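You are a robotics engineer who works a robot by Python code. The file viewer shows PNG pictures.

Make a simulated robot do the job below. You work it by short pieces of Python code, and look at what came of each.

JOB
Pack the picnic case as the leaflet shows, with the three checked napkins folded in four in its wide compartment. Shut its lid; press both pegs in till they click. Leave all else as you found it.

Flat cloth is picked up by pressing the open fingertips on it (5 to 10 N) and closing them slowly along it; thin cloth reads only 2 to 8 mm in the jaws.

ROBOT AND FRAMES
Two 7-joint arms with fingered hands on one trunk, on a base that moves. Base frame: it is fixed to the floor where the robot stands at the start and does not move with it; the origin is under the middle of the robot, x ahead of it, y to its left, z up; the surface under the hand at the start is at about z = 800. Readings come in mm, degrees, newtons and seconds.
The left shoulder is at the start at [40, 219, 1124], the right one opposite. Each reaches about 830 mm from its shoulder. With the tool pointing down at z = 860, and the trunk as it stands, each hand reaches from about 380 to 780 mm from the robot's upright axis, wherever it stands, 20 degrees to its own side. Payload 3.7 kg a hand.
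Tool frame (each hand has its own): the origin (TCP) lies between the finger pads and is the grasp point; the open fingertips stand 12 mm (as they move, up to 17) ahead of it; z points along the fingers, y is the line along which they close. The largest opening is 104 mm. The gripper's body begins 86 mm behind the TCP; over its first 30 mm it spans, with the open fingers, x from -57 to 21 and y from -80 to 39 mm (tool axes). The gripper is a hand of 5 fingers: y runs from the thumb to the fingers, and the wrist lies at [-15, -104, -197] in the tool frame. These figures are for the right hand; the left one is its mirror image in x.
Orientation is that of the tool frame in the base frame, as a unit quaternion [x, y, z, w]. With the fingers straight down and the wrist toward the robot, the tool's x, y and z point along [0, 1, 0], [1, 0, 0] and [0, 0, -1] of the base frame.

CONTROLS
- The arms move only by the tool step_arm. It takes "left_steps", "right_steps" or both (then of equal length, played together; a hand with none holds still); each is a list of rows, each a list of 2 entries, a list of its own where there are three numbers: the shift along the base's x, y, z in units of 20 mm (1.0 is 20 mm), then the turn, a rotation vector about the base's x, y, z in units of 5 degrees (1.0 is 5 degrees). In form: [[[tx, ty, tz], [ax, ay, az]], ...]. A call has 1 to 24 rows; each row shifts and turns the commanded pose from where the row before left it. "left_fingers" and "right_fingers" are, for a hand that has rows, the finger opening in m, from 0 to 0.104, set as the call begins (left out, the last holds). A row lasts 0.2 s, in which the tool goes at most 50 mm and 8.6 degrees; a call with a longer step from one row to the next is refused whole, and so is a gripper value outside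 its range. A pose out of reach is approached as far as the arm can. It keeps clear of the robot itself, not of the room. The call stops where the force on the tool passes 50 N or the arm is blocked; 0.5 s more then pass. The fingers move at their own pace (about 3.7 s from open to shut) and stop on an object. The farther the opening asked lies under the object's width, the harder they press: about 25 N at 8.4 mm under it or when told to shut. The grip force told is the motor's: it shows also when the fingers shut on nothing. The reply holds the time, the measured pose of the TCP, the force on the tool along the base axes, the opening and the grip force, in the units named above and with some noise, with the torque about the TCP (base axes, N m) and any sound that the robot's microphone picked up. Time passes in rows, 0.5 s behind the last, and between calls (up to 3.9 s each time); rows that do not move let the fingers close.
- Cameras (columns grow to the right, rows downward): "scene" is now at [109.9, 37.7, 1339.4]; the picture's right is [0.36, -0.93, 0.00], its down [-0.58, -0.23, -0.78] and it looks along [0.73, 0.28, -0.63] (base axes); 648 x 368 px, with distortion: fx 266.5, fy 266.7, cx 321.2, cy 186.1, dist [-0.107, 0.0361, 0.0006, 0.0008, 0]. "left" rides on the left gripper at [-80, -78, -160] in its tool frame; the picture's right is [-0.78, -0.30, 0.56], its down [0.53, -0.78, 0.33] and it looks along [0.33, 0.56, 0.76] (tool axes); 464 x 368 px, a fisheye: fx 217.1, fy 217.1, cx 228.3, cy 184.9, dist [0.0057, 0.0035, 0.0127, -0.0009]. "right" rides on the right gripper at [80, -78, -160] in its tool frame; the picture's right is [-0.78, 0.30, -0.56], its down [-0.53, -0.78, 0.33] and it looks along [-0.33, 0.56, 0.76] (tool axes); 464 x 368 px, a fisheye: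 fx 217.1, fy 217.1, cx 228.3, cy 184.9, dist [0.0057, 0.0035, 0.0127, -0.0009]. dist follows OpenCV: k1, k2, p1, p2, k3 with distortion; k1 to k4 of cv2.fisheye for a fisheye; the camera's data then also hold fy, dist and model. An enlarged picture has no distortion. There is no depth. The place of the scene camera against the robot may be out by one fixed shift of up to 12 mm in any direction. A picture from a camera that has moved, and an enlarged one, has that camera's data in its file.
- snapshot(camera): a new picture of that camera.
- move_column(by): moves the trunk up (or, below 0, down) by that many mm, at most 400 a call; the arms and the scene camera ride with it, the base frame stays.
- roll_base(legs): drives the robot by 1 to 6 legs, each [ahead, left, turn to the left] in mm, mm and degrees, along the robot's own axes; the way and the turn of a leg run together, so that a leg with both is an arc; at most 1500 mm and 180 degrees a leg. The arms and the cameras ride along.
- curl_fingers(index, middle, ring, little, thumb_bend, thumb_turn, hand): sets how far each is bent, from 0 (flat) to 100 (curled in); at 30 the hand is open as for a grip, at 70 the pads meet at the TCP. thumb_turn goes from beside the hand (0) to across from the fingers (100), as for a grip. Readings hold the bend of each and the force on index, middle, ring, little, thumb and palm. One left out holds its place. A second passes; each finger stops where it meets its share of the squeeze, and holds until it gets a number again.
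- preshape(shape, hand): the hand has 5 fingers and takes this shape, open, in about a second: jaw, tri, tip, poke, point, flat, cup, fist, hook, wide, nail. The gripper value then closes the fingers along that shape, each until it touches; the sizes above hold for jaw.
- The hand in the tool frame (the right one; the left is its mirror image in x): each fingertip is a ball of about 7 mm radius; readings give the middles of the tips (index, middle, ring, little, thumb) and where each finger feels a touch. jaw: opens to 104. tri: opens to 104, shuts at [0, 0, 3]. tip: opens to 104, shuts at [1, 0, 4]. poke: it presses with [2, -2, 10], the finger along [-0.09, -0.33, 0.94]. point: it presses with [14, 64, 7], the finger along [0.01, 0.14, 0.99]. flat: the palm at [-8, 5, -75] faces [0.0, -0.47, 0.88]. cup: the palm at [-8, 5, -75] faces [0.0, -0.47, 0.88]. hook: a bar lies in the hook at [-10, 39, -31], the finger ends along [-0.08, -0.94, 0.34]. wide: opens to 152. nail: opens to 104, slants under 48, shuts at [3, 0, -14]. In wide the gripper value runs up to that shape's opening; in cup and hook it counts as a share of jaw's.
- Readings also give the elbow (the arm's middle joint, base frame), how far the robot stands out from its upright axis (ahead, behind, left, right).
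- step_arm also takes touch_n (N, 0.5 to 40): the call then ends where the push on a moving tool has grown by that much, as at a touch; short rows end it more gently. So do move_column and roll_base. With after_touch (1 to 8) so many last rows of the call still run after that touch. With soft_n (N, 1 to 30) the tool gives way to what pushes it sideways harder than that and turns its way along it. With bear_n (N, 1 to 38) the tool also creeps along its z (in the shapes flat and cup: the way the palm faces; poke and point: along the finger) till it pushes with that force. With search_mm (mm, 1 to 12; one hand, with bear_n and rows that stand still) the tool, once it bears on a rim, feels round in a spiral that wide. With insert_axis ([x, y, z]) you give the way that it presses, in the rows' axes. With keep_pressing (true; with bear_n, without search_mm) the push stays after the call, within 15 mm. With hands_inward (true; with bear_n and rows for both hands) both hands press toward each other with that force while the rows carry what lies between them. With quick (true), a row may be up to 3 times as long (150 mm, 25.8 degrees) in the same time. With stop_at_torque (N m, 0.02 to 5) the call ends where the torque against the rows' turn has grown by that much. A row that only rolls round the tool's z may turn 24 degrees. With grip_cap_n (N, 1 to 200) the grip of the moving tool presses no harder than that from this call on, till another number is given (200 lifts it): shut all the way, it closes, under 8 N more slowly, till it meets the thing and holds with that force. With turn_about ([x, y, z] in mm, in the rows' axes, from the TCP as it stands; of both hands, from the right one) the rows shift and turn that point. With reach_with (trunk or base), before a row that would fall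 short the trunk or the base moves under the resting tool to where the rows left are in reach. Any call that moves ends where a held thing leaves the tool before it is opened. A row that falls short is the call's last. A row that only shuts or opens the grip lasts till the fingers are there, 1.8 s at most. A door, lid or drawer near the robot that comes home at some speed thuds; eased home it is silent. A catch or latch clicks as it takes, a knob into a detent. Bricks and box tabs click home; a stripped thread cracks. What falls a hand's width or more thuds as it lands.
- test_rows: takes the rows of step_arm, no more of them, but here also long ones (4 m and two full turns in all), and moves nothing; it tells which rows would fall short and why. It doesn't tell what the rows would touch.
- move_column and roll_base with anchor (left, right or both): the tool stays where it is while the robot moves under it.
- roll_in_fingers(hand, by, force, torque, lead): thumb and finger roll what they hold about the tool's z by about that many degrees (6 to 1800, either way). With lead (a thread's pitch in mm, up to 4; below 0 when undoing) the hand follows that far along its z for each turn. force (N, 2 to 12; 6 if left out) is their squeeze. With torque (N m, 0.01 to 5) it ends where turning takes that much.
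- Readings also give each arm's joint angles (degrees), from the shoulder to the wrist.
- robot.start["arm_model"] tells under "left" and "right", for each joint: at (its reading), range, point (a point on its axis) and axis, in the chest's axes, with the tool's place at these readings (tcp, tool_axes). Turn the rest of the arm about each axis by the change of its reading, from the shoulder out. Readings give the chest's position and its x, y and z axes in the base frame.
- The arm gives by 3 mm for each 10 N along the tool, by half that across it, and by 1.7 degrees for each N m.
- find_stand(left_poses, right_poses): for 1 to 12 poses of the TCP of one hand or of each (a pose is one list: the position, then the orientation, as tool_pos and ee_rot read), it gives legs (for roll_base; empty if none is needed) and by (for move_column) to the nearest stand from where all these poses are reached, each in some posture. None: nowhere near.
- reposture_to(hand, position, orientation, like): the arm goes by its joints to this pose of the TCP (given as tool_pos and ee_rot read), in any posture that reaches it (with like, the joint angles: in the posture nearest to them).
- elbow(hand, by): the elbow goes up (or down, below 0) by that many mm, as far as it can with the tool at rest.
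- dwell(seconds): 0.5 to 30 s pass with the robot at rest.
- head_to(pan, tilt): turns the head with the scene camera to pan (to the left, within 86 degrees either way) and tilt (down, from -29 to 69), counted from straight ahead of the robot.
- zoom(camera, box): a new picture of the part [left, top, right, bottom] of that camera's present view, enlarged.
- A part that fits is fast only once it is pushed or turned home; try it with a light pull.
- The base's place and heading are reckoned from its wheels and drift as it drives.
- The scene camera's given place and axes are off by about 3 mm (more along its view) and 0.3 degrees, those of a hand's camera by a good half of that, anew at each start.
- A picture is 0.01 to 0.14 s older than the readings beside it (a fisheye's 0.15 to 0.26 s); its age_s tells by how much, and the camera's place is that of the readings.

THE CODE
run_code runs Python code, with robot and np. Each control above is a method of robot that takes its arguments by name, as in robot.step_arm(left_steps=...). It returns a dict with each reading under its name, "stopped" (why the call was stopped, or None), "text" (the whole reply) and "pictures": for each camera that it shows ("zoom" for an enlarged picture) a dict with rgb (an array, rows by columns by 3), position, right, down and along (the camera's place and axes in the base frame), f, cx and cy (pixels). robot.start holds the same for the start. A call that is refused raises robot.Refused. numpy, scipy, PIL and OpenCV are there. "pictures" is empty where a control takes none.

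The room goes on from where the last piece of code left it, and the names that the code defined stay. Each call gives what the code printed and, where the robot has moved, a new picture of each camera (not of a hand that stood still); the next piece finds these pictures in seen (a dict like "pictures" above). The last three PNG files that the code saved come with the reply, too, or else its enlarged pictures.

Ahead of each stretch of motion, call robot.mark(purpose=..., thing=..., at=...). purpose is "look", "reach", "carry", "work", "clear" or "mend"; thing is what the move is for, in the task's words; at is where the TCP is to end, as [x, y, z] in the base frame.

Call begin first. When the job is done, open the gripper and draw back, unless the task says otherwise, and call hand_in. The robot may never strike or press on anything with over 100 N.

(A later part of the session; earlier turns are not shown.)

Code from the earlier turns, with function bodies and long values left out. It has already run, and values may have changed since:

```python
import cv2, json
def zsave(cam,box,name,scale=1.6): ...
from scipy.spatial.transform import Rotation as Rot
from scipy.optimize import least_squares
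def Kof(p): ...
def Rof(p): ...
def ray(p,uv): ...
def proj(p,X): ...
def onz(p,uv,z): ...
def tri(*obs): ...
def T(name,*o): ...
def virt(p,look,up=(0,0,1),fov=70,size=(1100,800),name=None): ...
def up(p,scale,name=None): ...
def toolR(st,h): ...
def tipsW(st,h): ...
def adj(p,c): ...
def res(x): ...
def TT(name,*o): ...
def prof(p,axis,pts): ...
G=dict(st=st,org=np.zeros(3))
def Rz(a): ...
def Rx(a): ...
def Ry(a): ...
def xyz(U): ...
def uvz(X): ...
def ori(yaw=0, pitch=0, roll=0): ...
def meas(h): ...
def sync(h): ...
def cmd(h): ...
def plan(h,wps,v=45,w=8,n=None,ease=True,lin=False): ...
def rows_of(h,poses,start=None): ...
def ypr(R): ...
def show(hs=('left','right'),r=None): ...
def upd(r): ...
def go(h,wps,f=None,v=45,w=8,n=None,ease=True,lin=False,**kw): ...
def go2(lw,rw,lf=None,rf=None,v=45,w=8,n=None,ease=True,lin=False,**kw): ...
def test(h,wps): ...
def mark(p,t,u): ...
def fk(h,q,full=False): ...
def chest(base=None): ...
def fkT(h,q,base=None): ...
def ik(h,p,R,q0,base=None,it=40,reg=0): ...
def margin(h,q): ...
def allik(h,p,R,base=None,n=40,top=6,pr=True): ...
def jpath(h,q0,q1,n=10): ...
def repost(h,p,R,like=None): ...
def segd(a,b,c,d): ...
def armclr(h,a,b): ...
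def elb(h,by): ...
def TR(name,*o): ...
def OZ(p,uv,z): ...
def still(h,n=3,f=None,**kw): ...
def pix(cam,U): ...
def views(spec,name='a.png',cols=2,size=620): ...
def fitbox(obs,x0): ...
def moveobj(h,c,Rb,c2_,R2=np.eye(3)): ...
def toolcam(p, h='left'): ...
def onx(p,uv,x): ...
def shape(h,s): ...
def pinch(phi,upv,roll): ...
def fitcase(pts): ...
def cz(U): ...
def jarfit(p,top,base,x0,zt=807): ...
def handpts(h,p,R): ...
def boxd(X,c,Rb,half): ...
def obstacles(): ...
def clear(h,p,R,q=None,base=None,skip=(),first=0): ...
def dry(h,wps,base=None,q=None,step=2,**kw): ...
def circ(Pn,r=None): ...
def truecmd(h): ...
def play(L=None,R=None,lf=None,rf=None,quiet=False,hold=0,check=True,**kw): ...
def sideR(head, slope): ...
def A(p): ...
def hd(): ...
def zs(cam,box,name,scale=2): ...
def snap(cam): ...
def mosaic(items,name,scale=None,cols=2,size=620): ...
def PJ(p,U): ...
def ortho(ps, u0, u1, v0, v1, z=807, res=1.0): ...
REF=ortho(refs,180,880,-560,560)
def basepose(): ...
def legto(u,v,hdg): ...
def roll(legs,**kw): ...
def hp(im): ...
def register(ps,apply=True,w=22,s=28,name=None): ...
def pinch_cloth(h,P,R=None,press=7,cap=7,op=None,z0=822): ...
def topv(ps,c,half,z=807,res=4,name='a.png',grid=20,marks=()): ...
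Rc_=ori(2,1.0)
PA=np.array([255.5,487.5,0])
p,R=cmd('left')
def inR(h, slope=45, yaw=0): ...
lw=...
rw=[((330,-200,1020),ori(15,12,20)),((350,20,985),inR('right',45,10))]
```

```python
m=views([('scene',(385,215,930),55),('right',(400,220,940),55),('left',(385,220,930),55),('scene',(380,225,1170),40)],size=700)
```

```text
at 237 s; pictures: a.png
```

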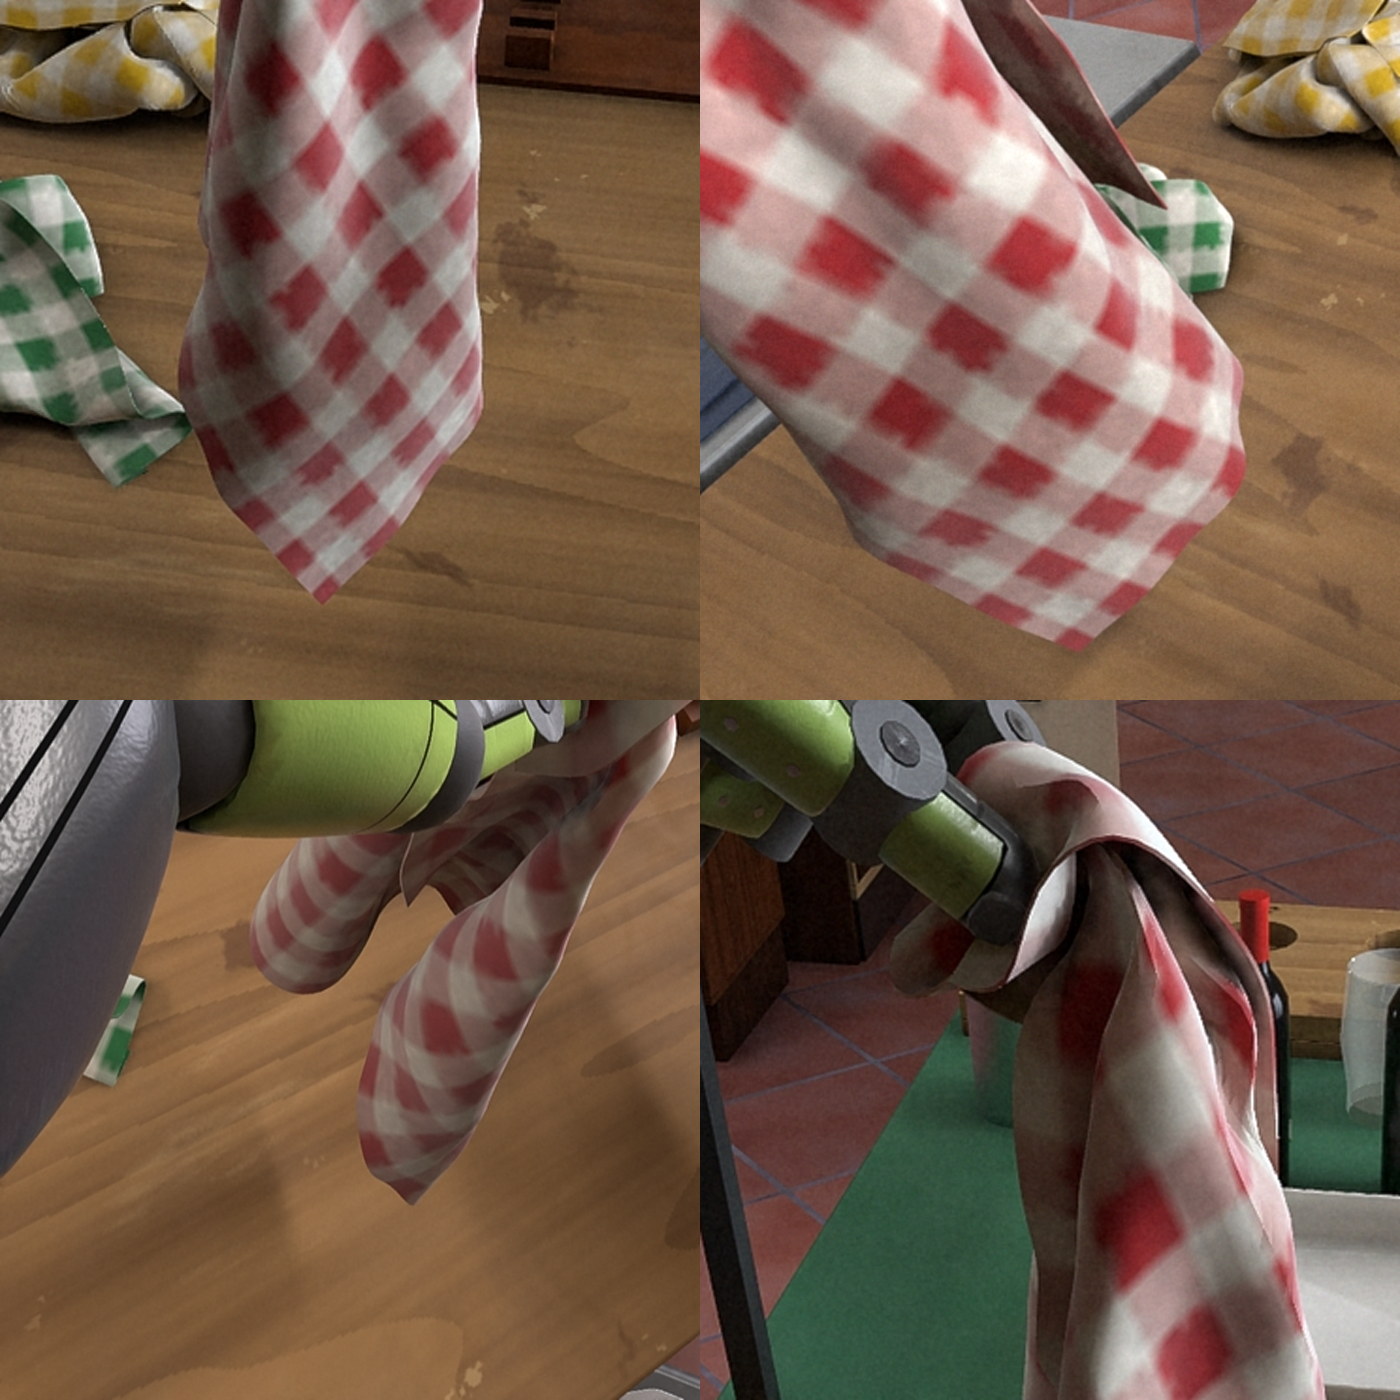

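```python
TR('C',(m[0],(322,604)),(m[1],(1081,651)),(m[2],(413,1205)))
TR('side?',(m[1],(1166,207)),(m[2],(410,906)))
def epi(p,uv,q,zs_):
    X=[OZ(p,uv,z) for z in zs_]; 
    for x in X: print('   ',x.round(),PJ(q,x).round())
epi(m[1],(1166,207),m[2],[900,930,960,990])
print(); epi(m[2],(410,906),m[1],[900,930,960,990,1020])
print(); epi(m[2],(300,990),m[0],[880,910,940])
```

```text
C [325.5 220.9 868.3] [ 4.5  9.5 12.4]
side? [416.5 201.9 979.1] [18.6 18.6]
    [507. 317. 900.] [ 57. 830.]
    [481. 274. 930.] [174. 821.]
    [454. 231. 960.] [300. 811.]
    [428. 187. 990.] [436. 801.]

    [415. 188. 900.] [1262.  443.]
    [409. 196. 930.] [1193.  391.]
    [403. 205. 960.] [1114.  331.]
    [396. 213. 990.] [1023.  262.]
    [ 390.  221. 1020.] [915. 181.]

    [407. 241. 880.] [297. 403.]
    [401. 246. 910.] [275. 354.]
    [396. 250. 940.] [252. 300.]
at 237 s; pictures: none, as the robot has not moved
```

```python
TR('C sr',(m[0],(322,604)),(m[1],(1081,651))); TR('C sl',(m[0],(322,604)),(m[2],(413,1205)))
print([p.get('age_s') for p in m])
m=views([('scene',(385,215,930),55),('right',(400,220,940),55),('left',(385,220,930),55),('left',(380,225,1170),60)],size=700)
print([p.get('age_s') for p in m])
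```

```text
C sr [333.  219.4 865.5] [3.2 3.2]
C sl [317.6 221.4 876.5] [7.2 7.2]
[0.024, 0.187, 0.19, 0.024]
[0.024, 0.187, 0.19, 0.19]
at 237 s; pictures: a.png
```

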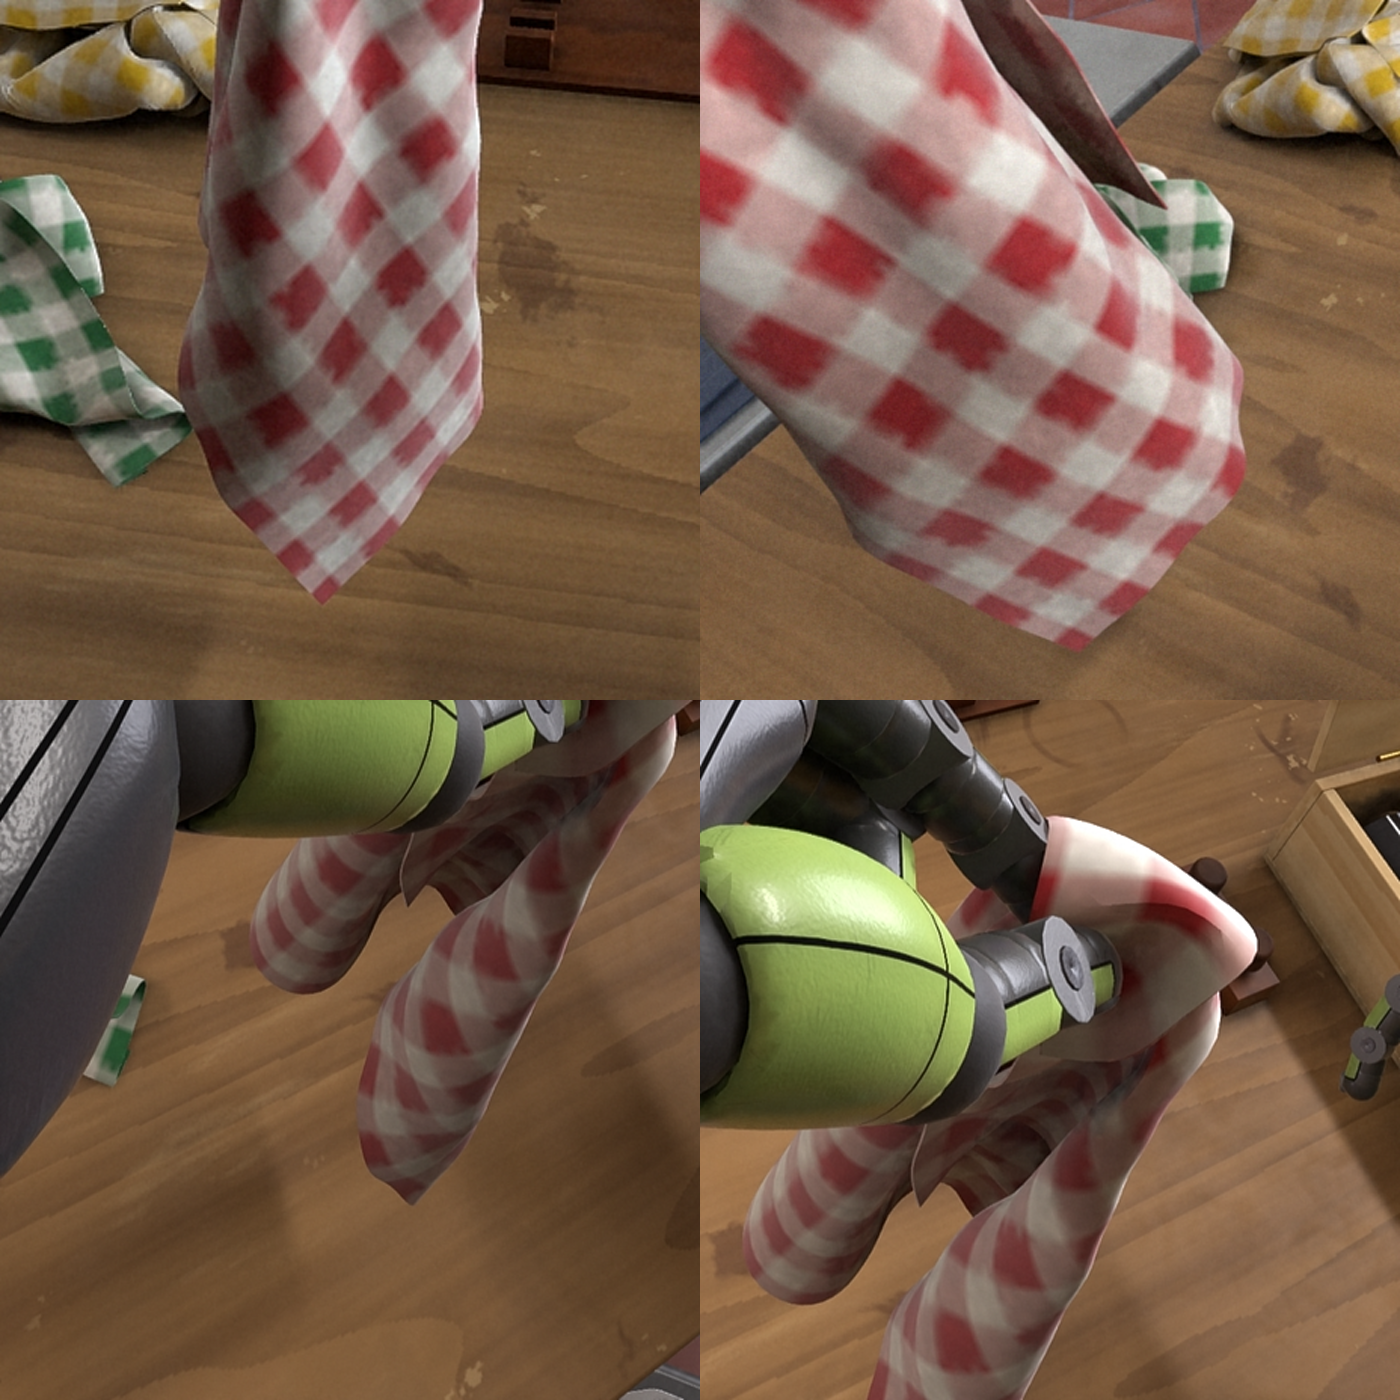

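```python
LM2=[(612,177),(545,190),(537,297),(445,245),(396,188),(245,218),(657,15),(680,-60),(228,152),(225,30),(598,325),(470,130),(575,172),(640,270),(320,70),(240,110),(275,55),(690,65)]
def shifted(p,x,about):
    D=Rot.from_rotvec(x[3:6],degrees=True).as_matrix(); q=dict(p)
    q['position']=about+D@(p['position']-about)+x[:3]; q['right'],q['down'],q['along']=(D@Rof(p)).T; return q
def handfix(h,w=24,s=26,pr=True):
    # correction of this hand's told pose (base axes: shift, turn about the TCP) from marks on the table
    p=snap(h); about=np.array(G['st'][h+'_tool_pos']); obs=[]
    O=hp(ortho([p],180,880,-560,560)); Rf=cv2.GaussianBlur(hp(REF),(0,0),1.2)
    for u_,v_ in LM2:
        r_,c_=880-u_,560-v_; t=Rf[r_-w:r_+w,c_-w:c_+w]; I=O[r_-w-s:min(r_+w+s,700),c_-w-s:c_+w+s]
        M=cv2.matchTemplate(I,t,cv2.TM_CCOEFF_NORMED); _,mx,_,(x,y)=cv2.minMaxLoc(M)
        if mx>.55 and 0<x<M.shape[1]-1 and 0<y<M.shape[0]-1:
            dx=.5*(M[y,x-1]-M[y,x+1])/(M[y,x-1]-2*mx+M[y,x+1]); dy=.5*(M[y-1,x]-M[y+1,x])/(M[y-1,x]-2*mx+M[y+1,x])
            obs.append(((u_,v_),PJ(p,(u_-(y+dy-s),v_-(x+dx-s),807))))
    if len(obs)<3: print('few marks',len(obs)); return np.zeros(6),about
    Xs=np.array([o[0] for o in obs],float); uv=np.array([o[1] for o in obs])
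    f=lambda x:np.r_[(uvz(onz(shifted(p,x,about),uv,807))[:,:2]-Xs).ravel()/1.2,x[:3]/4,x[3:]/.8]
    so=least_squares(f,np.zeros(6),loss='cauchy',f_scale=1.5)
    if pr: print(h,'marks',len(obs),'shift',so.x[:3]@G['RT'],'turn',so.x[3:]@G['RT'],'res',np.linalg.norm(f(so.x)[:-6].reshape(-1,2),axis=1).round(1))
    return so.x,about
fr=handfix('right'); fl=handfix('left')
r1=shifted(m[1],*fr); l1=shifted(m[2],*fl)
TR('C',(m[0],(322,604)),(r1,(1081,651)),(l1,(413,1205)))
mark('reach','red checked napkin',(440,200,985))
go('right',[((425,80,980),inR('right',30,0))],v=30,w=6)
m=views([('right',(440,210,975),60),('right',(380,220,900),60)],size=700)
fr2=handfix('right')
```

```text
right marks 15 shift [-6.4  7.5 -7.5] turn [-0.4  0.6  0.1] res [0.5 0.2 0.3 0.4 0.4 0.9 0.8 0.2 1.4 0.2 0.2 1.2 0.5 0.5 4.2]
left marks 5 shift [-2.9  1.3  0.3] turn [0.1 0.1 0. ] res [0.8 0.3 0.7 0.6 0.1]
C [320.6 221.1 869.1] [ 7.2  5.7 12.2]
R [424.9  81.2 980.5] ypr [-0.2 -0.5 60. ] d [-0.1  1.2  0.5] F [-0.8 -0.3  1.6] Tq [-0.2, 0.03, -0.04] op 39.6 grip 0.1 [0.1, 0.0, 0.0, 0.0, 0.1, 0.0] elb [ 174. -274. 1252.] q [-58, 146, 34, 109, 126, 17, 56]
right marks 9 shift [-7.9  6.1 -6.3] turn [-0.2  0.9  0.3] res [ 0.4  0.4 14.6  0.5 26.3  0.3  1.  14.8 12.8]
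at 239 s; pictures: scene, right, a.png
```

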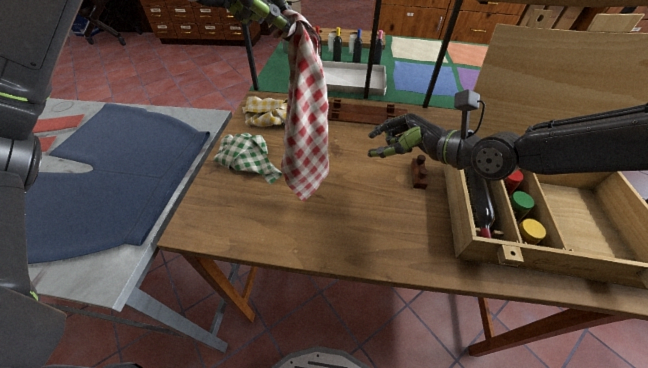

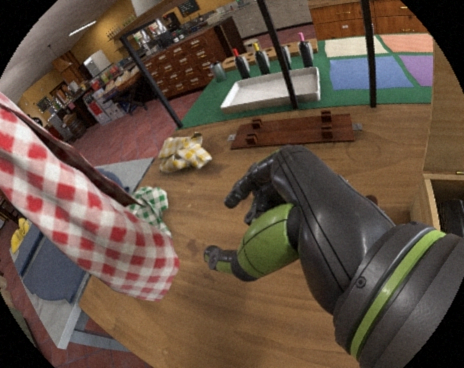

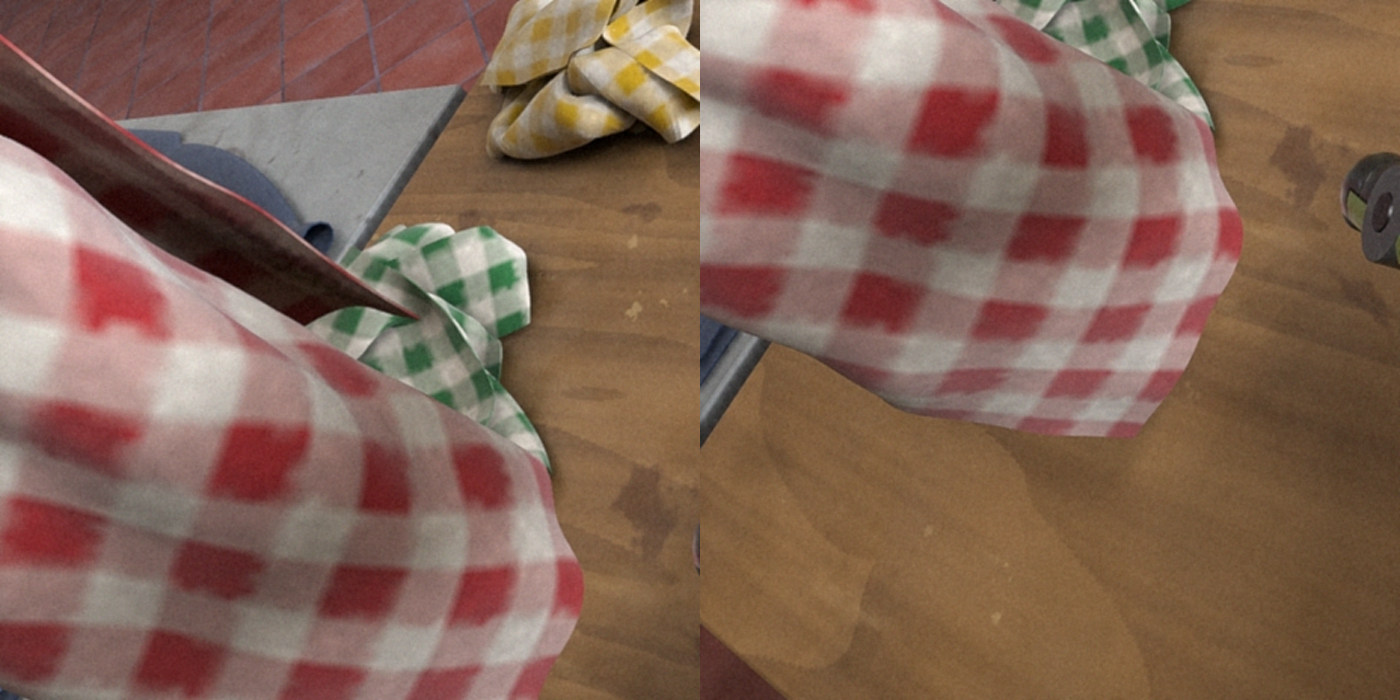

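```python
r2=shifted(m[0],*fr2)
S1=TR('S1',(r1,(1166,207)),(r2,(420,319))); TR('C',(r1,(1081,651)),(shifted(m[1],*fr2),(1138,437)))
def manifold(h,p,R,q0,step=4,n=60):
    out={}
    for sg in (1,-1):
        q=np.array(q0,float); prev=None; L=[]
        for i in range(n):
            P_,RR,pts,axs=fk(h,q,True); J=np.r_[np.cross(axs,P_-pts).T,200*axs.T]; nv=np.linalg.svd(J)[2][-1]
            if prev is None: nv=nv*sg
            elif nv@prev<0: nv=-nv
            prev=nv; q,e=ik(h,p,R,q+nv*step)
            if e>1 or margin(h,q)<.3: break
            L.append(q.copy())
        out[sg]=L
    for q in (out[-1][::-1]+[np.array(q0,float)]+out[1])[::5]: print(q.round().astype(int).tolist(),round(margin(h,q)),fkT(h,q)[2][3].round())
manifold('right',*meas('right'),G['st']['right_joint angles'],n=90)
print(); allik('right',*meas('right'),n=50,top=8);
```

```text
S1 [435.9 218.5 963.6] [0.1 0.1]
C [328.6 230.9 851.5] [2.3 2.3]
[-65, 139, 46, 109, 151, 11, 25] 1 [ 172. -303. 1213.]
[-62, 142, 42, 109, 139, 13, 39] 4 [ 174. -293. 1228.]
[-59, 146, 35, 109, 129, 17, 54] 1 [ 176. -277. 1248.]

   [33, 15, -14, 109, -128, 71, -126] m 35 elb [ 119. -187.  874.] wr [ 322.  -98. 1067.]
   [50, 42, -48, 109, 62, -44, 75] m 35 elb [ 137. -306.  974.] wr [ 322.  -98. 1067.]
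   [32, 13, -12, 109, 50, -74, 52] m 35 elb [ 118. -173.  869.] wr [ 322.  -98. 1067.]
   [40, 32, -32, 109, -121, 55, -114] m 35 elb [ 129. -266.  924.] wr [ 322.  -98. 1067.]
   [82, 50, -91, 109, -122, 21, -81] m 35 elb [ 155. -338. 1092.] wr [ 322.  -98. 1067.]
   [80, 50, -87, 109, 59, -23, 97] m 35 elb [ 154. -338. 1084.] wr [ 322.  -98. 1067.]
   [40, 31, -31, 109, 58, -57, 65] m 35 elb [ 128. -262.  919.] wr [ 322.  -98. 1067.]
   [101, 47, -115, 109, -147, 11, -47] m 17 elb [ 165. -328. 1157.] wr [ 322.  -98. 1067.]
at 239 s; pictures: none, as the robot has not moved
```

```python
qR=np.array(G['st']['right_joint angles'])
def jscore(h,q0,q1,n=25):
    Pn=[];cl=[]
    for s in np.linspace(0,1,n):
        q=q0+(q1-q0)*s; P_,RR,pts=fkT(h,q); Pn.append(P_); c=clear(h,P_,RR,q); cl.append(min([v[0] for v in c.values()]+[60]))
    Pn=np.array(Pn); return Pn.min(0).round(),Pn.max(0).round(),min(cl),round(np.linalg.norm(np.diff(Pn,axis=0),axis=1).sum())
for tp,R in (((425,80,980),inR('right',20,0)),((380,20,1020),inR('right',20,0)),((330,-20,1050),inR('right',15,-10))):
    for q0 in ([50,42,-48,109,62,-44,75],[82,50,-91,109,59,-23,97],[110,45,-125,109,10,-10,140]):
        q,e=ik('right',tp,R,q0); print(tp,q.round().astype(int).tolist(),round(e),jscore('right',qR,q))
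```

```text
(425, 80, 980) [44, 42, -46, 107, 66, -33, 72] 0 (array([ 418., -247.,  943.]), array([ 457.,   80., 1035.]), 13, 712)
(425, 80, 980) [73, 51, -85, 107, 53, -12, 103] 0 (array([ 419., -276.,  961.]), array([ 461.,   80., 1052.]), 23, 771)
(425, 80, 980) [87, 51, -103, 107, 11, -7, 151] 0 (array([ 411., -282.,  958.]), array([ 458.,   80., 1054.]), 16, 787)
(380, 20, 1020) [41, 57, -40, 118, 77, -33, 72] 0 (array([ 380., -203.,  982.]), array([ 446.,   78., 1040.]), 60, 543)
(380, 20, 1020) [86, 66, -95, 118, 74, -9, 88] 0 (array([ 380., -262.,  982.]), array([ 454.,   78., 1067.]), 60, 672)
(380, 20, 1020) [104, 64, -117, 118, 16, -2, 150] 0 (array([ 380., -271.,  982.]), array([ 452.,   78., 1072.]), 60, 694)
(330, -20, 1050) [24, 72, -25, 135, 55, -25, 103] 0 (array([ 330., -129.,  982.]), array([ 427.,   78., 1050.]), 60, 356)
(330, -20, 1050) [65, 81, -72, 135, 34, -16, 131] 0 (array([ 330., -187.,  982.]), array([ 432.,   78., 1050.]), 60, 476)
(330, -20, 1050) [102, 81, -112, 135, 13, -13, 155] 0 (array([ 330., -238.,  982.]), array([ 436.,   78., 1061.]), 60, 587)
at 239 s; pictures: none, as the robot has not moved
```

```python
tp=np.array([400,40,1010.]); R=inR('right',20,0)
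q,e=ik('right',tp,R,[41,57,-40,118,77,-33,72]); print(q,jscore('right',qR,q))
repost('right',tp,R,like=q)
fr3=handfix('right')
m=views([('right',(436,218,975),50),('scene',(436,218,975),50)],size=700)
```

```text
[ 43.5  51.3 -41.9 114.2  73.5 -33.9  71.9] (array([ 400., -221.,  982.]), array([ 450.,   78., 1040.]), 53, 602)
R [ 400.1   40.  1009.3] ypr [-0.7 -0.6 69.9] d [ 0.1  0.  -0.7] F [-0.4 -0.5  1.7] Tq [-0.23, 0.08, 0.02] op 39.6 grip 0.1 [0.1, 0.0, 0.0, 0.0, 0.0, 0.0] elb [  95. -365. 1028.] q [56, 58, -59, 114, 74, -24, 78]
right marks 8 shift [-3.7  3.1 -6.2] turn [ 0.2  0.9 -0.4] res [ 0.3  0.6  2.2 21.3  0.3  0.8 16.4  8.3]
at 243 s; pictures: scene, right, a.png
```

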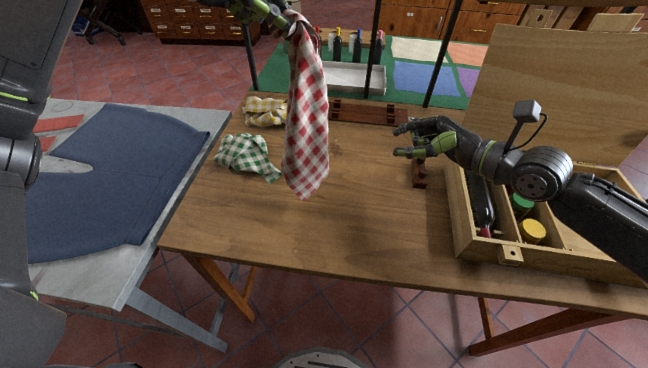

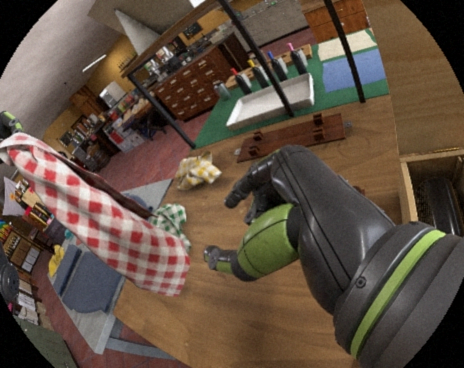

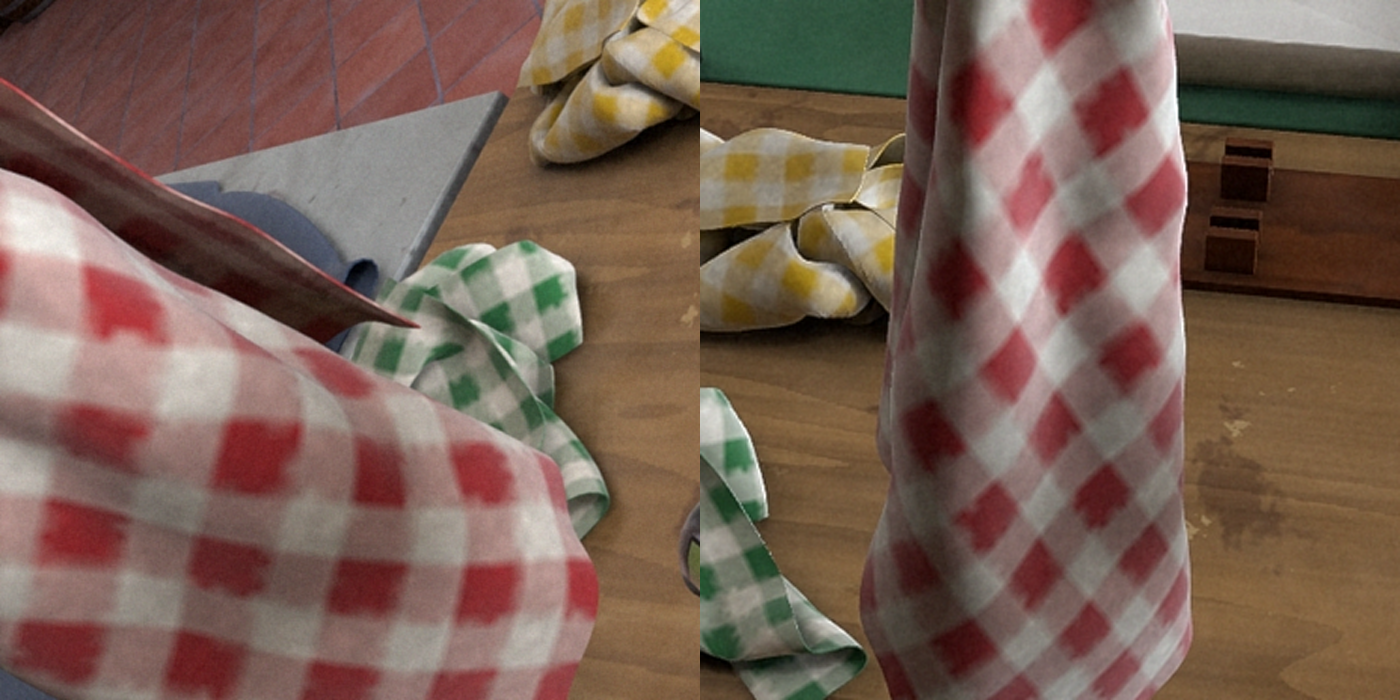

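```python
def CC(p): return A(p) if p.get('cam')=='s' else p
def curve3(p,P1,q,P2,pr=True):
    P2=np.array(P2,float); t=np.linspace(0,len(P2)-1,200); D=np.stack([np.interp(t,np.arange(len(P2)),P2[:,i]) for i in (0,1)],1)
    p_,q_=CC(p),CC(q); V=ray(q_,D); out=[]; b=q_['position']-p_['position']
    for uv in P1:
        v=ray(p_,uv); n=np.cross(v,b); n/=np.linalg.norm(n); e=np.abs(V@n); i=e.argmin()
        X,res=tri((p_,uv),(q_,D[i])); out.append(uvz(X))
        if pr: print('  ',uv,uvz(X),res[0],'end' if i in(0,199) else '')
    return np.array(out)
r3=shifted(m[0],*fr3)
TR('S1',(r1,(1166,207)),(r2,(420,319)),(r3,(420,326)))
U2=[(420,319),(370,290),(320,255),(255,205),(190,175),(115,125),(50,75),(0,35)]; L2=[(420,319),(380,310),(350,306),(305,322)]
curve3(r1,[(1140,165),(1105,112),(1080,65),(1048,22)],r2,U2); print()
curve3(r1,[(1135,198),(1100,183)],r2,L2); print()
curve3(r2,[(380,310),(350,306),(320,316)],r3,[(420,326),(380,322),(355,322),(325,342)]); print()
curve3(r2,[(550,475),(480,425),(400,385),(300,325),(200,275)],r1,[(1240,365),(1200,310),(1150,255),(1095,185),(1040,125),(985,50),(965,0)]);
```

```text
S1 [434.8 216.7 964.9] [0.1 0.4 0.5]
   (1140, 165) [430.6 210.5 985. ] 0.1 
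   (1105, 112) [ 429.2  210.1 1003.4] 0.1 
   (1080, 65) [ 427.5  206.  1019.2] 0.0 
   (1048, 22) [ 425.5  205.4 1032.3] 0.1 

   (1135, 198) [439.9 238.6 959.3] 0.0 
   (1100, 183) [438.8 250.6 963.4] 0.0 

   (380, 310) [444.7 255.2 951.9] 0.0 
   (350, 306) [443.  263.6 956.2] 0.0 
   (320, 316) [438.8 274.8 956.2] 0.0 

   (550, 475) [409.3 181.2 931.7] 2.1 end
   (480, 425) [414.7 195.9 946. ] 0.0 
   (400, 385) [412.  199.6 971.9] 0.1 
   (300, 325) [411.9 206.7 999.2] 0.1 
   (200, 275) [ 407.9  205.4 1025.8] 0.1
at 243 s; pictures: none, as the robot has not moved
```

```python
Rq=inR('right',20,22); Gp=np.array([437.5,229,977.]); sh=fr3[0][:3]@G['RT']
tq=Gp-Rq@[0,0,3.5]-sh
go('right',[(tq+[-4,-90,8],Rq),(tq+[-4,-38,0],Rq)],f=21,v=25,w=6,hold=1)
fr4=handfix('right'); print(G['st']['right_fingertips'])
m=views([('right',(436,205,975),55),('scene',(436,200,975),35)],size=700)
```

```text
R [438.9 185.1 984.3] ypr [22.7  0.5 69.8] d [ 0.5  0.3 -0.1] F [-0.2 -0.2  1. ] Tq [-0.16, -0.01, 0.01] op 21.4 grip 0.1 [0.0, 0.0, 0.0, 0.1, 0.0, 0.0] elb [ 199. -228.  993.] q [62, 26, -60, 81, 108, -38, 30]
right marks 6 shift [0.4 2.  1.2] turn [-0.  -0.1  1.1] res [ 7.5 24.  12.7 19.7 13.3 18.3]
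[[0.3, 17.1, 3.5], [-8.2, -4.2, -47.1], [-25.3, -6.6, -56.5], [-36.4, -8.4, -62.0], [-0.1, -18.6, 2.8]]
at 246 s; pictures: scene, right, a.png
```

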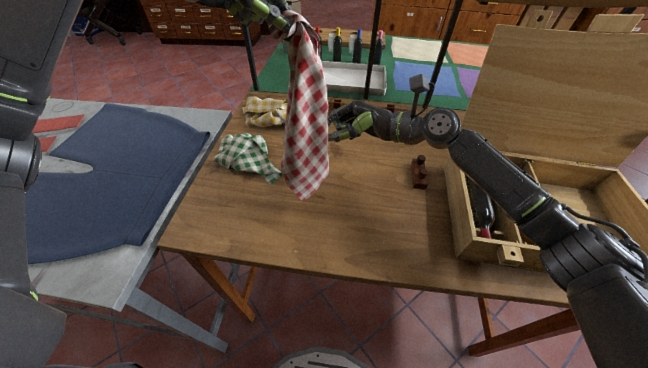

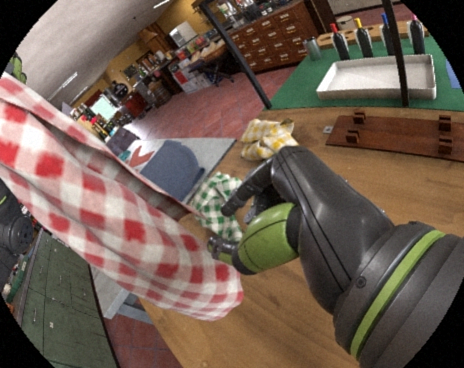

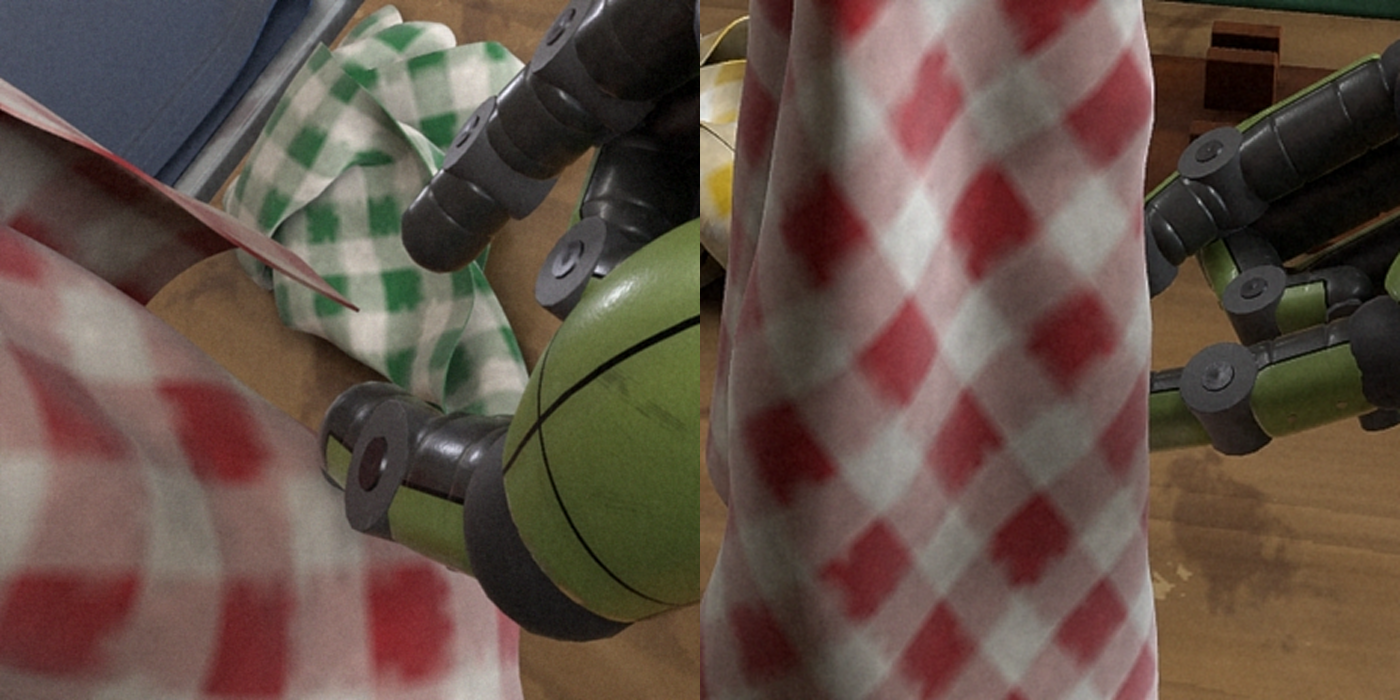

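```python
def onray(p,uv,U):
    q=CC(p); v=ray(q,uv); X=xyz(U); return uvz(q['position']+v*((X-q['position'])@v))
S1=np.array([434.8,216.7,964.9]); St=onray(m[0],(358,310),S1-sh); print(St,S1-sh)
Ed=onray(m[0],(130,165),np.array([429.2,210.1,1003.4])-sh); print(Ed)
print(uvz(tipsW(G['st'],'right'))[[0,4]], PJ(m[1],uvz(tipsW(G['st'],'right'))[[0,4]]+sh))
pT,RT_=meas('right'); print('thumb IP',OZ(m[1],(1217,376),990),PJ(m[1],pT+RT_@[10,-31,-18]+sh))
tq=St+[1.5,13,12]-Rq@[0,0,3.5]; print(tq)
go('right',[tq],v=10)
m0=views([('right',(436,215,980),55),('scene',(436,210,975),35)],'a.png',size=620)
still('right',3,f=0,grip_cap_n=200); print(G['st']['right_fingertips'])
m=views([('right',(436,215,980),55),('scene',(436,210,975),35)],'b.png',size=620)
```

```text
[438.4 213.  970.5] [438.5 213.6 971.1]
[ 432.   214.  1022.8]
[[453.5 194.7 983.4]
 [420.7 180.5 983.2]] [[1071.3  302.8]
 [1115.2  409.2]]
thumb IP [414.6 162.9 990. ] [1210.2  370.9]
[441.1 223.  983.7]
R [441.7 223.  983.1] ypr [22.4  0.2 69.9] d [ 0.6  0.1 -0.6] F [-0.2 -0.   1. ] Tq [-0.17, -0.01, 0.0] op 21.4 grip 0.1 [0.0, 0.0, 0.0, 0.1, 0.1, 0.0] elb [ 210. -201.  994.] q [63, 21, -62, 78, 104, -36, 33]
R [441.7 222.7 983.3] ypr [22.7  0.5 69.8] d [ 0.6 -0.2 -0.4] F [-0.2 -0.   1.2] Tq [-0.2, -0.02, 0.0] op 0.0 grip 24.7 [0.1, 0.1, 0.1, 0.0, 0.0, 0.0] elb [ 210. -201.  994.] q [63, 21, -62, 78, 104, -36, 33]
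[[1.1, 5.0, 4.2], [-7.7, -4.0, -56.1], [-25.3, -6.9, -63.5], [-36.4, -7.4, -69.0], [-0.4, -3.7, 4.2]]
at 250 s; pictures: scene, right, a.png, b.png
```

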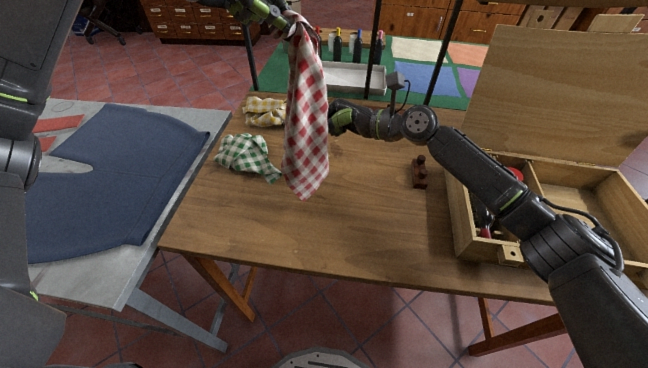

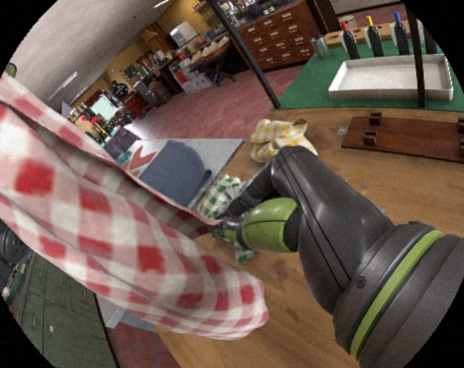

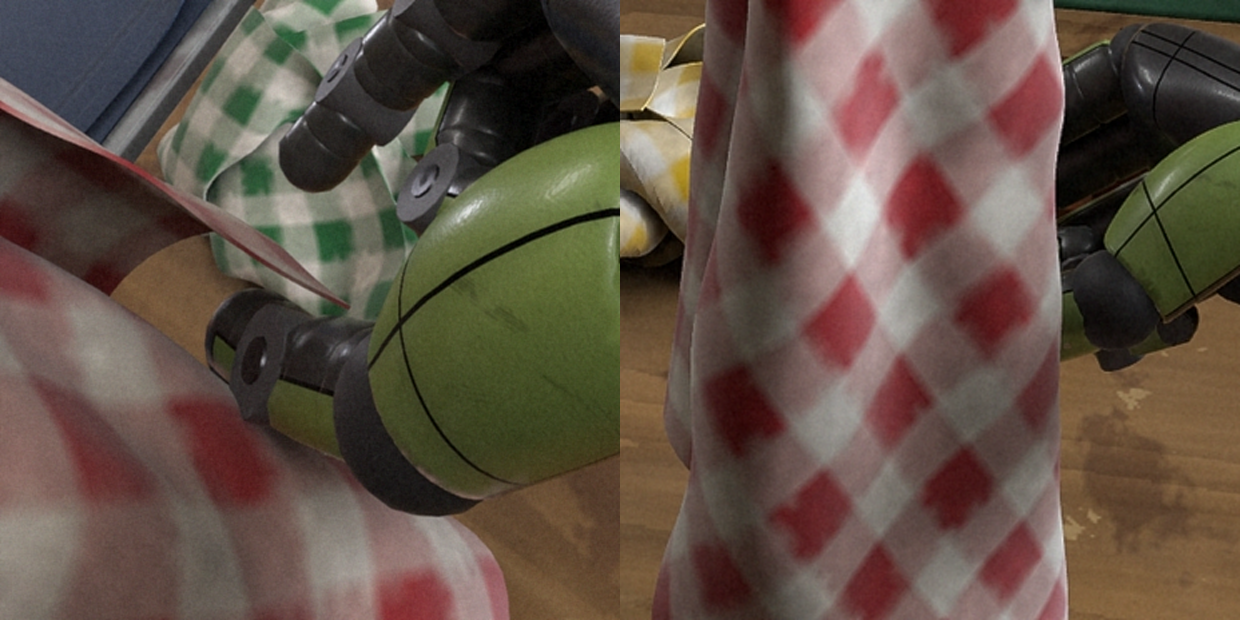

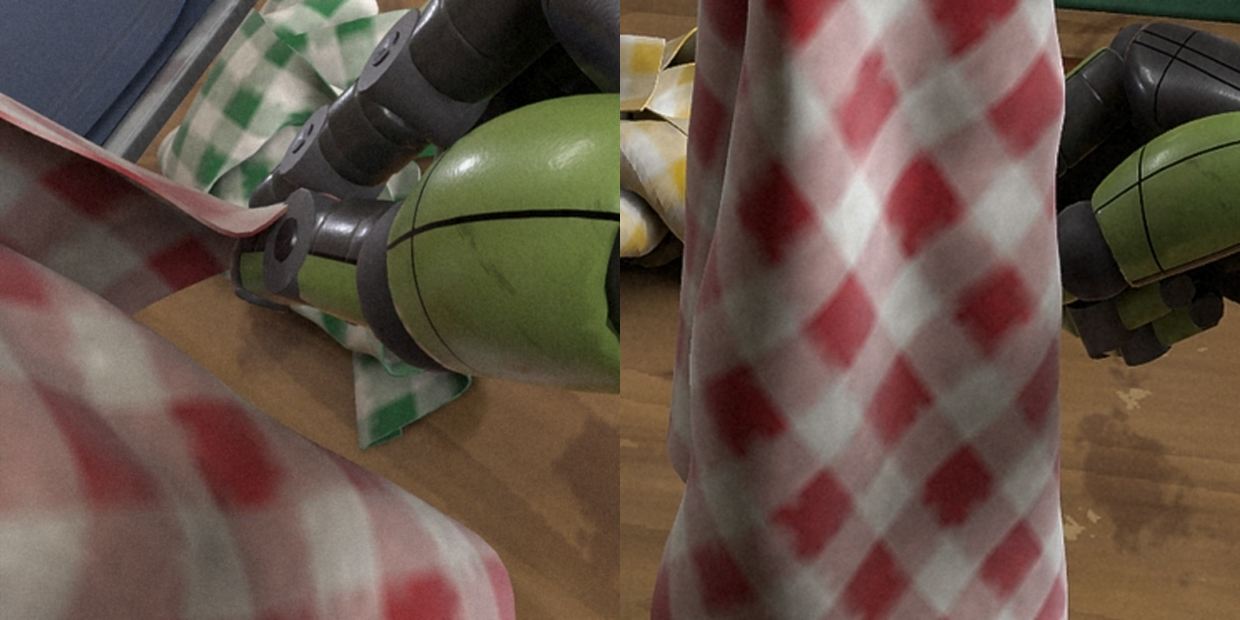

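```python
pl,Rl=cmd('left'); pr,Rr0=cmd('right'); print(np.linalg.norm(pl-pr))
mark('work','red checked napkin',(405,60,1140))
lw=[((390,255,1190),inR('left',40,-8)),((398,275,1165),inR('left',40,-5)),((400,280,1140),inR('left',40,0))]
rw=[((432,165,1005),inR('right',35,18)),((415,90,1070),inR('right',55,12)),((405,68,1140),inR('right',70,5))]
pL=plan('left',lw,25,5,n=12); pR=plan('right',rw,25,5,n=len(pL)); pL=plan('left',lw,25,5,n=len(pR))
print([round(np.linalg.norm(a_[0]-b_[0])) for a_,b_ in zip(pL,pR)])
play(pL,pR,hold=3)
a=zs('scene',[180,0,440,230],'a.png')
```

```text
224.91906277826592
[223, 218, 213, 210, 208, 207, 208, 209, 208, 210, 211, 212]
L [ 400.   279.9 1139.8] ypr [  0.2  -0.5 -50.2] d [ 0.  -0.1 -0.2] F [ 0.2 -0.2 -0.9] Tq [-0.05, -0.02, 0.0] op 2.2 grip 25.0 [0.0, 0.1, 0.1, 0.1, 0.0, 0.0] elb [ 105.  597. 1096.] q [77, 59, -46, 106, 93, -64, 62]
R [ 404.9   67.9 1140.1] ypr [ 5.3  0.  20.1] d [-0.1 -0.1  0.1] F [-0.7 -0.3  0.2] Tq [0.0, -0.1, 0.0] op 0.0 grip 24.9 [0.0, 0.0, 0.0, 0.1, 0.0, 0.0] elb [ 195. -270. 1205.] q [106, 35, -74, 99, 83, -79, 69]
at 254 s; pictures: scene, right, left, a.png
```

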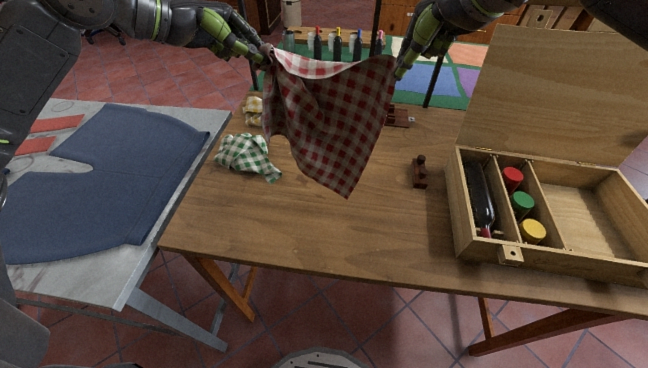

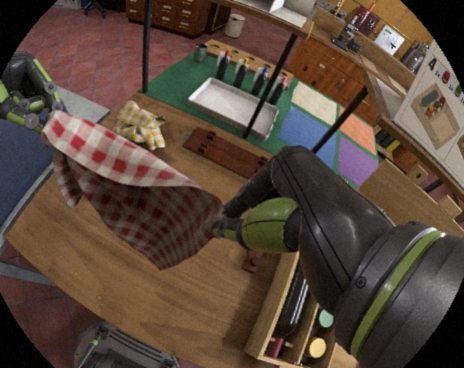

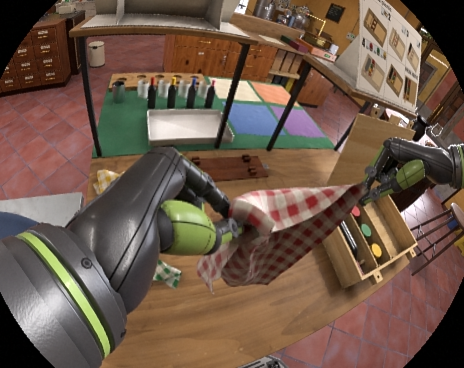

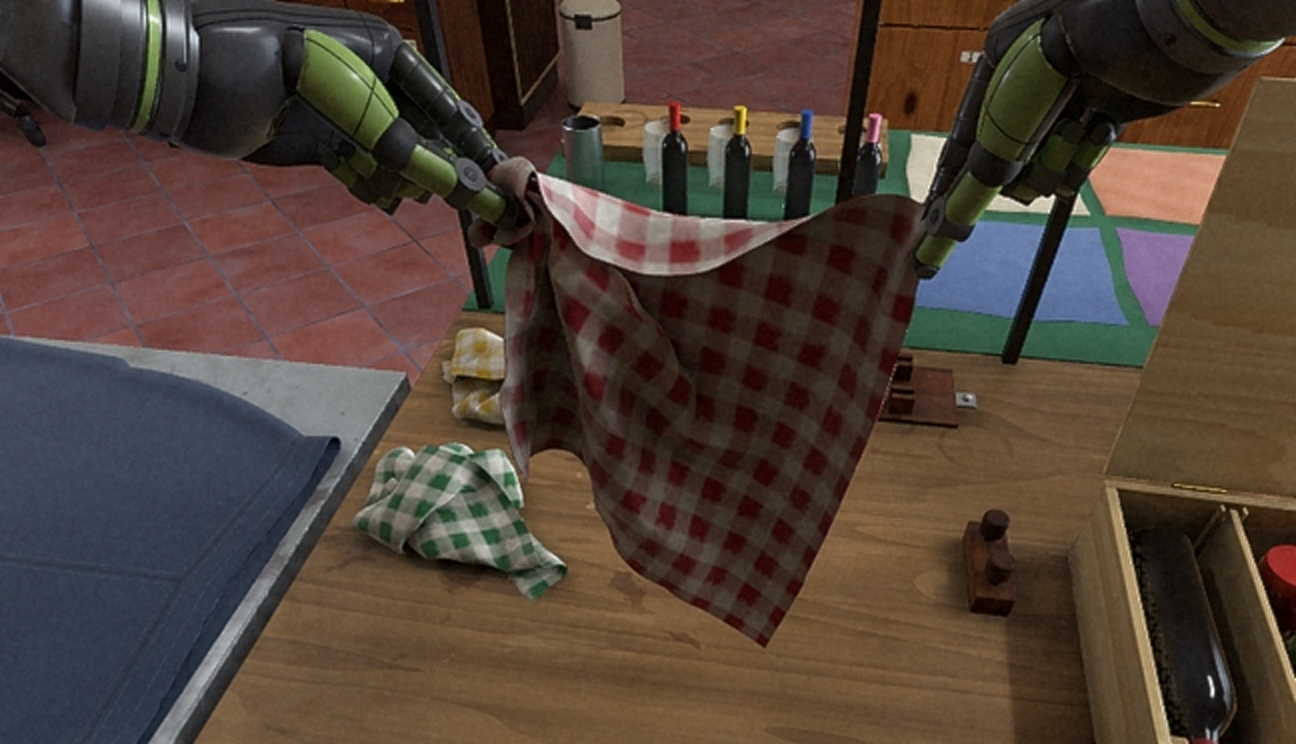

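```python
lw=[((400,270,1080),inR('left',35,0)),((400,225,1030),inR('left',25,0))]
rw=[((402,100,1195),inR('right',65,5)),((400,135,1222),inR('right',60,5))]
pL=plan('left',lw,28,5,n=7); pR=plan('right',rw,28,5,n=len(pL))
print([round(np.linalg.norm(a_[0]-b_[0])) for a_,b_ in zip(pL,pR)])
mark('mend','red checked napkin',(400,320,1000))
play(pL,pR,quiet=True)
still('left',2,f=40,quiet=True)
go('left',[((400,320,1000),inR('left',20,0))],v=30,hold=5)
a=zs('scene',[200,0,460,230],'a.png'); b=zs('left',[150,40,390,280],'b.png',2)
```

```text
[209, 206, 206, 208, 209, 211, 212]
L [400.1 320.3 999.4] ypr [  0.6  -0.8 -69.9] d [ 0.1  0.3 -0.6] F [ 0.4 -0.1 -0.9] Tq [-0.1, -0.05, -0.02] op 41.0 grip 0.0 [0.0, 0.0, 0.1, 0.1, 0.1, 0.1] elb [  24.  619. 1025.] q [37, 67, -36, 104, 120, -34, 29]
at 260 s; pictures: scene, right, left, a.png, b.png
```

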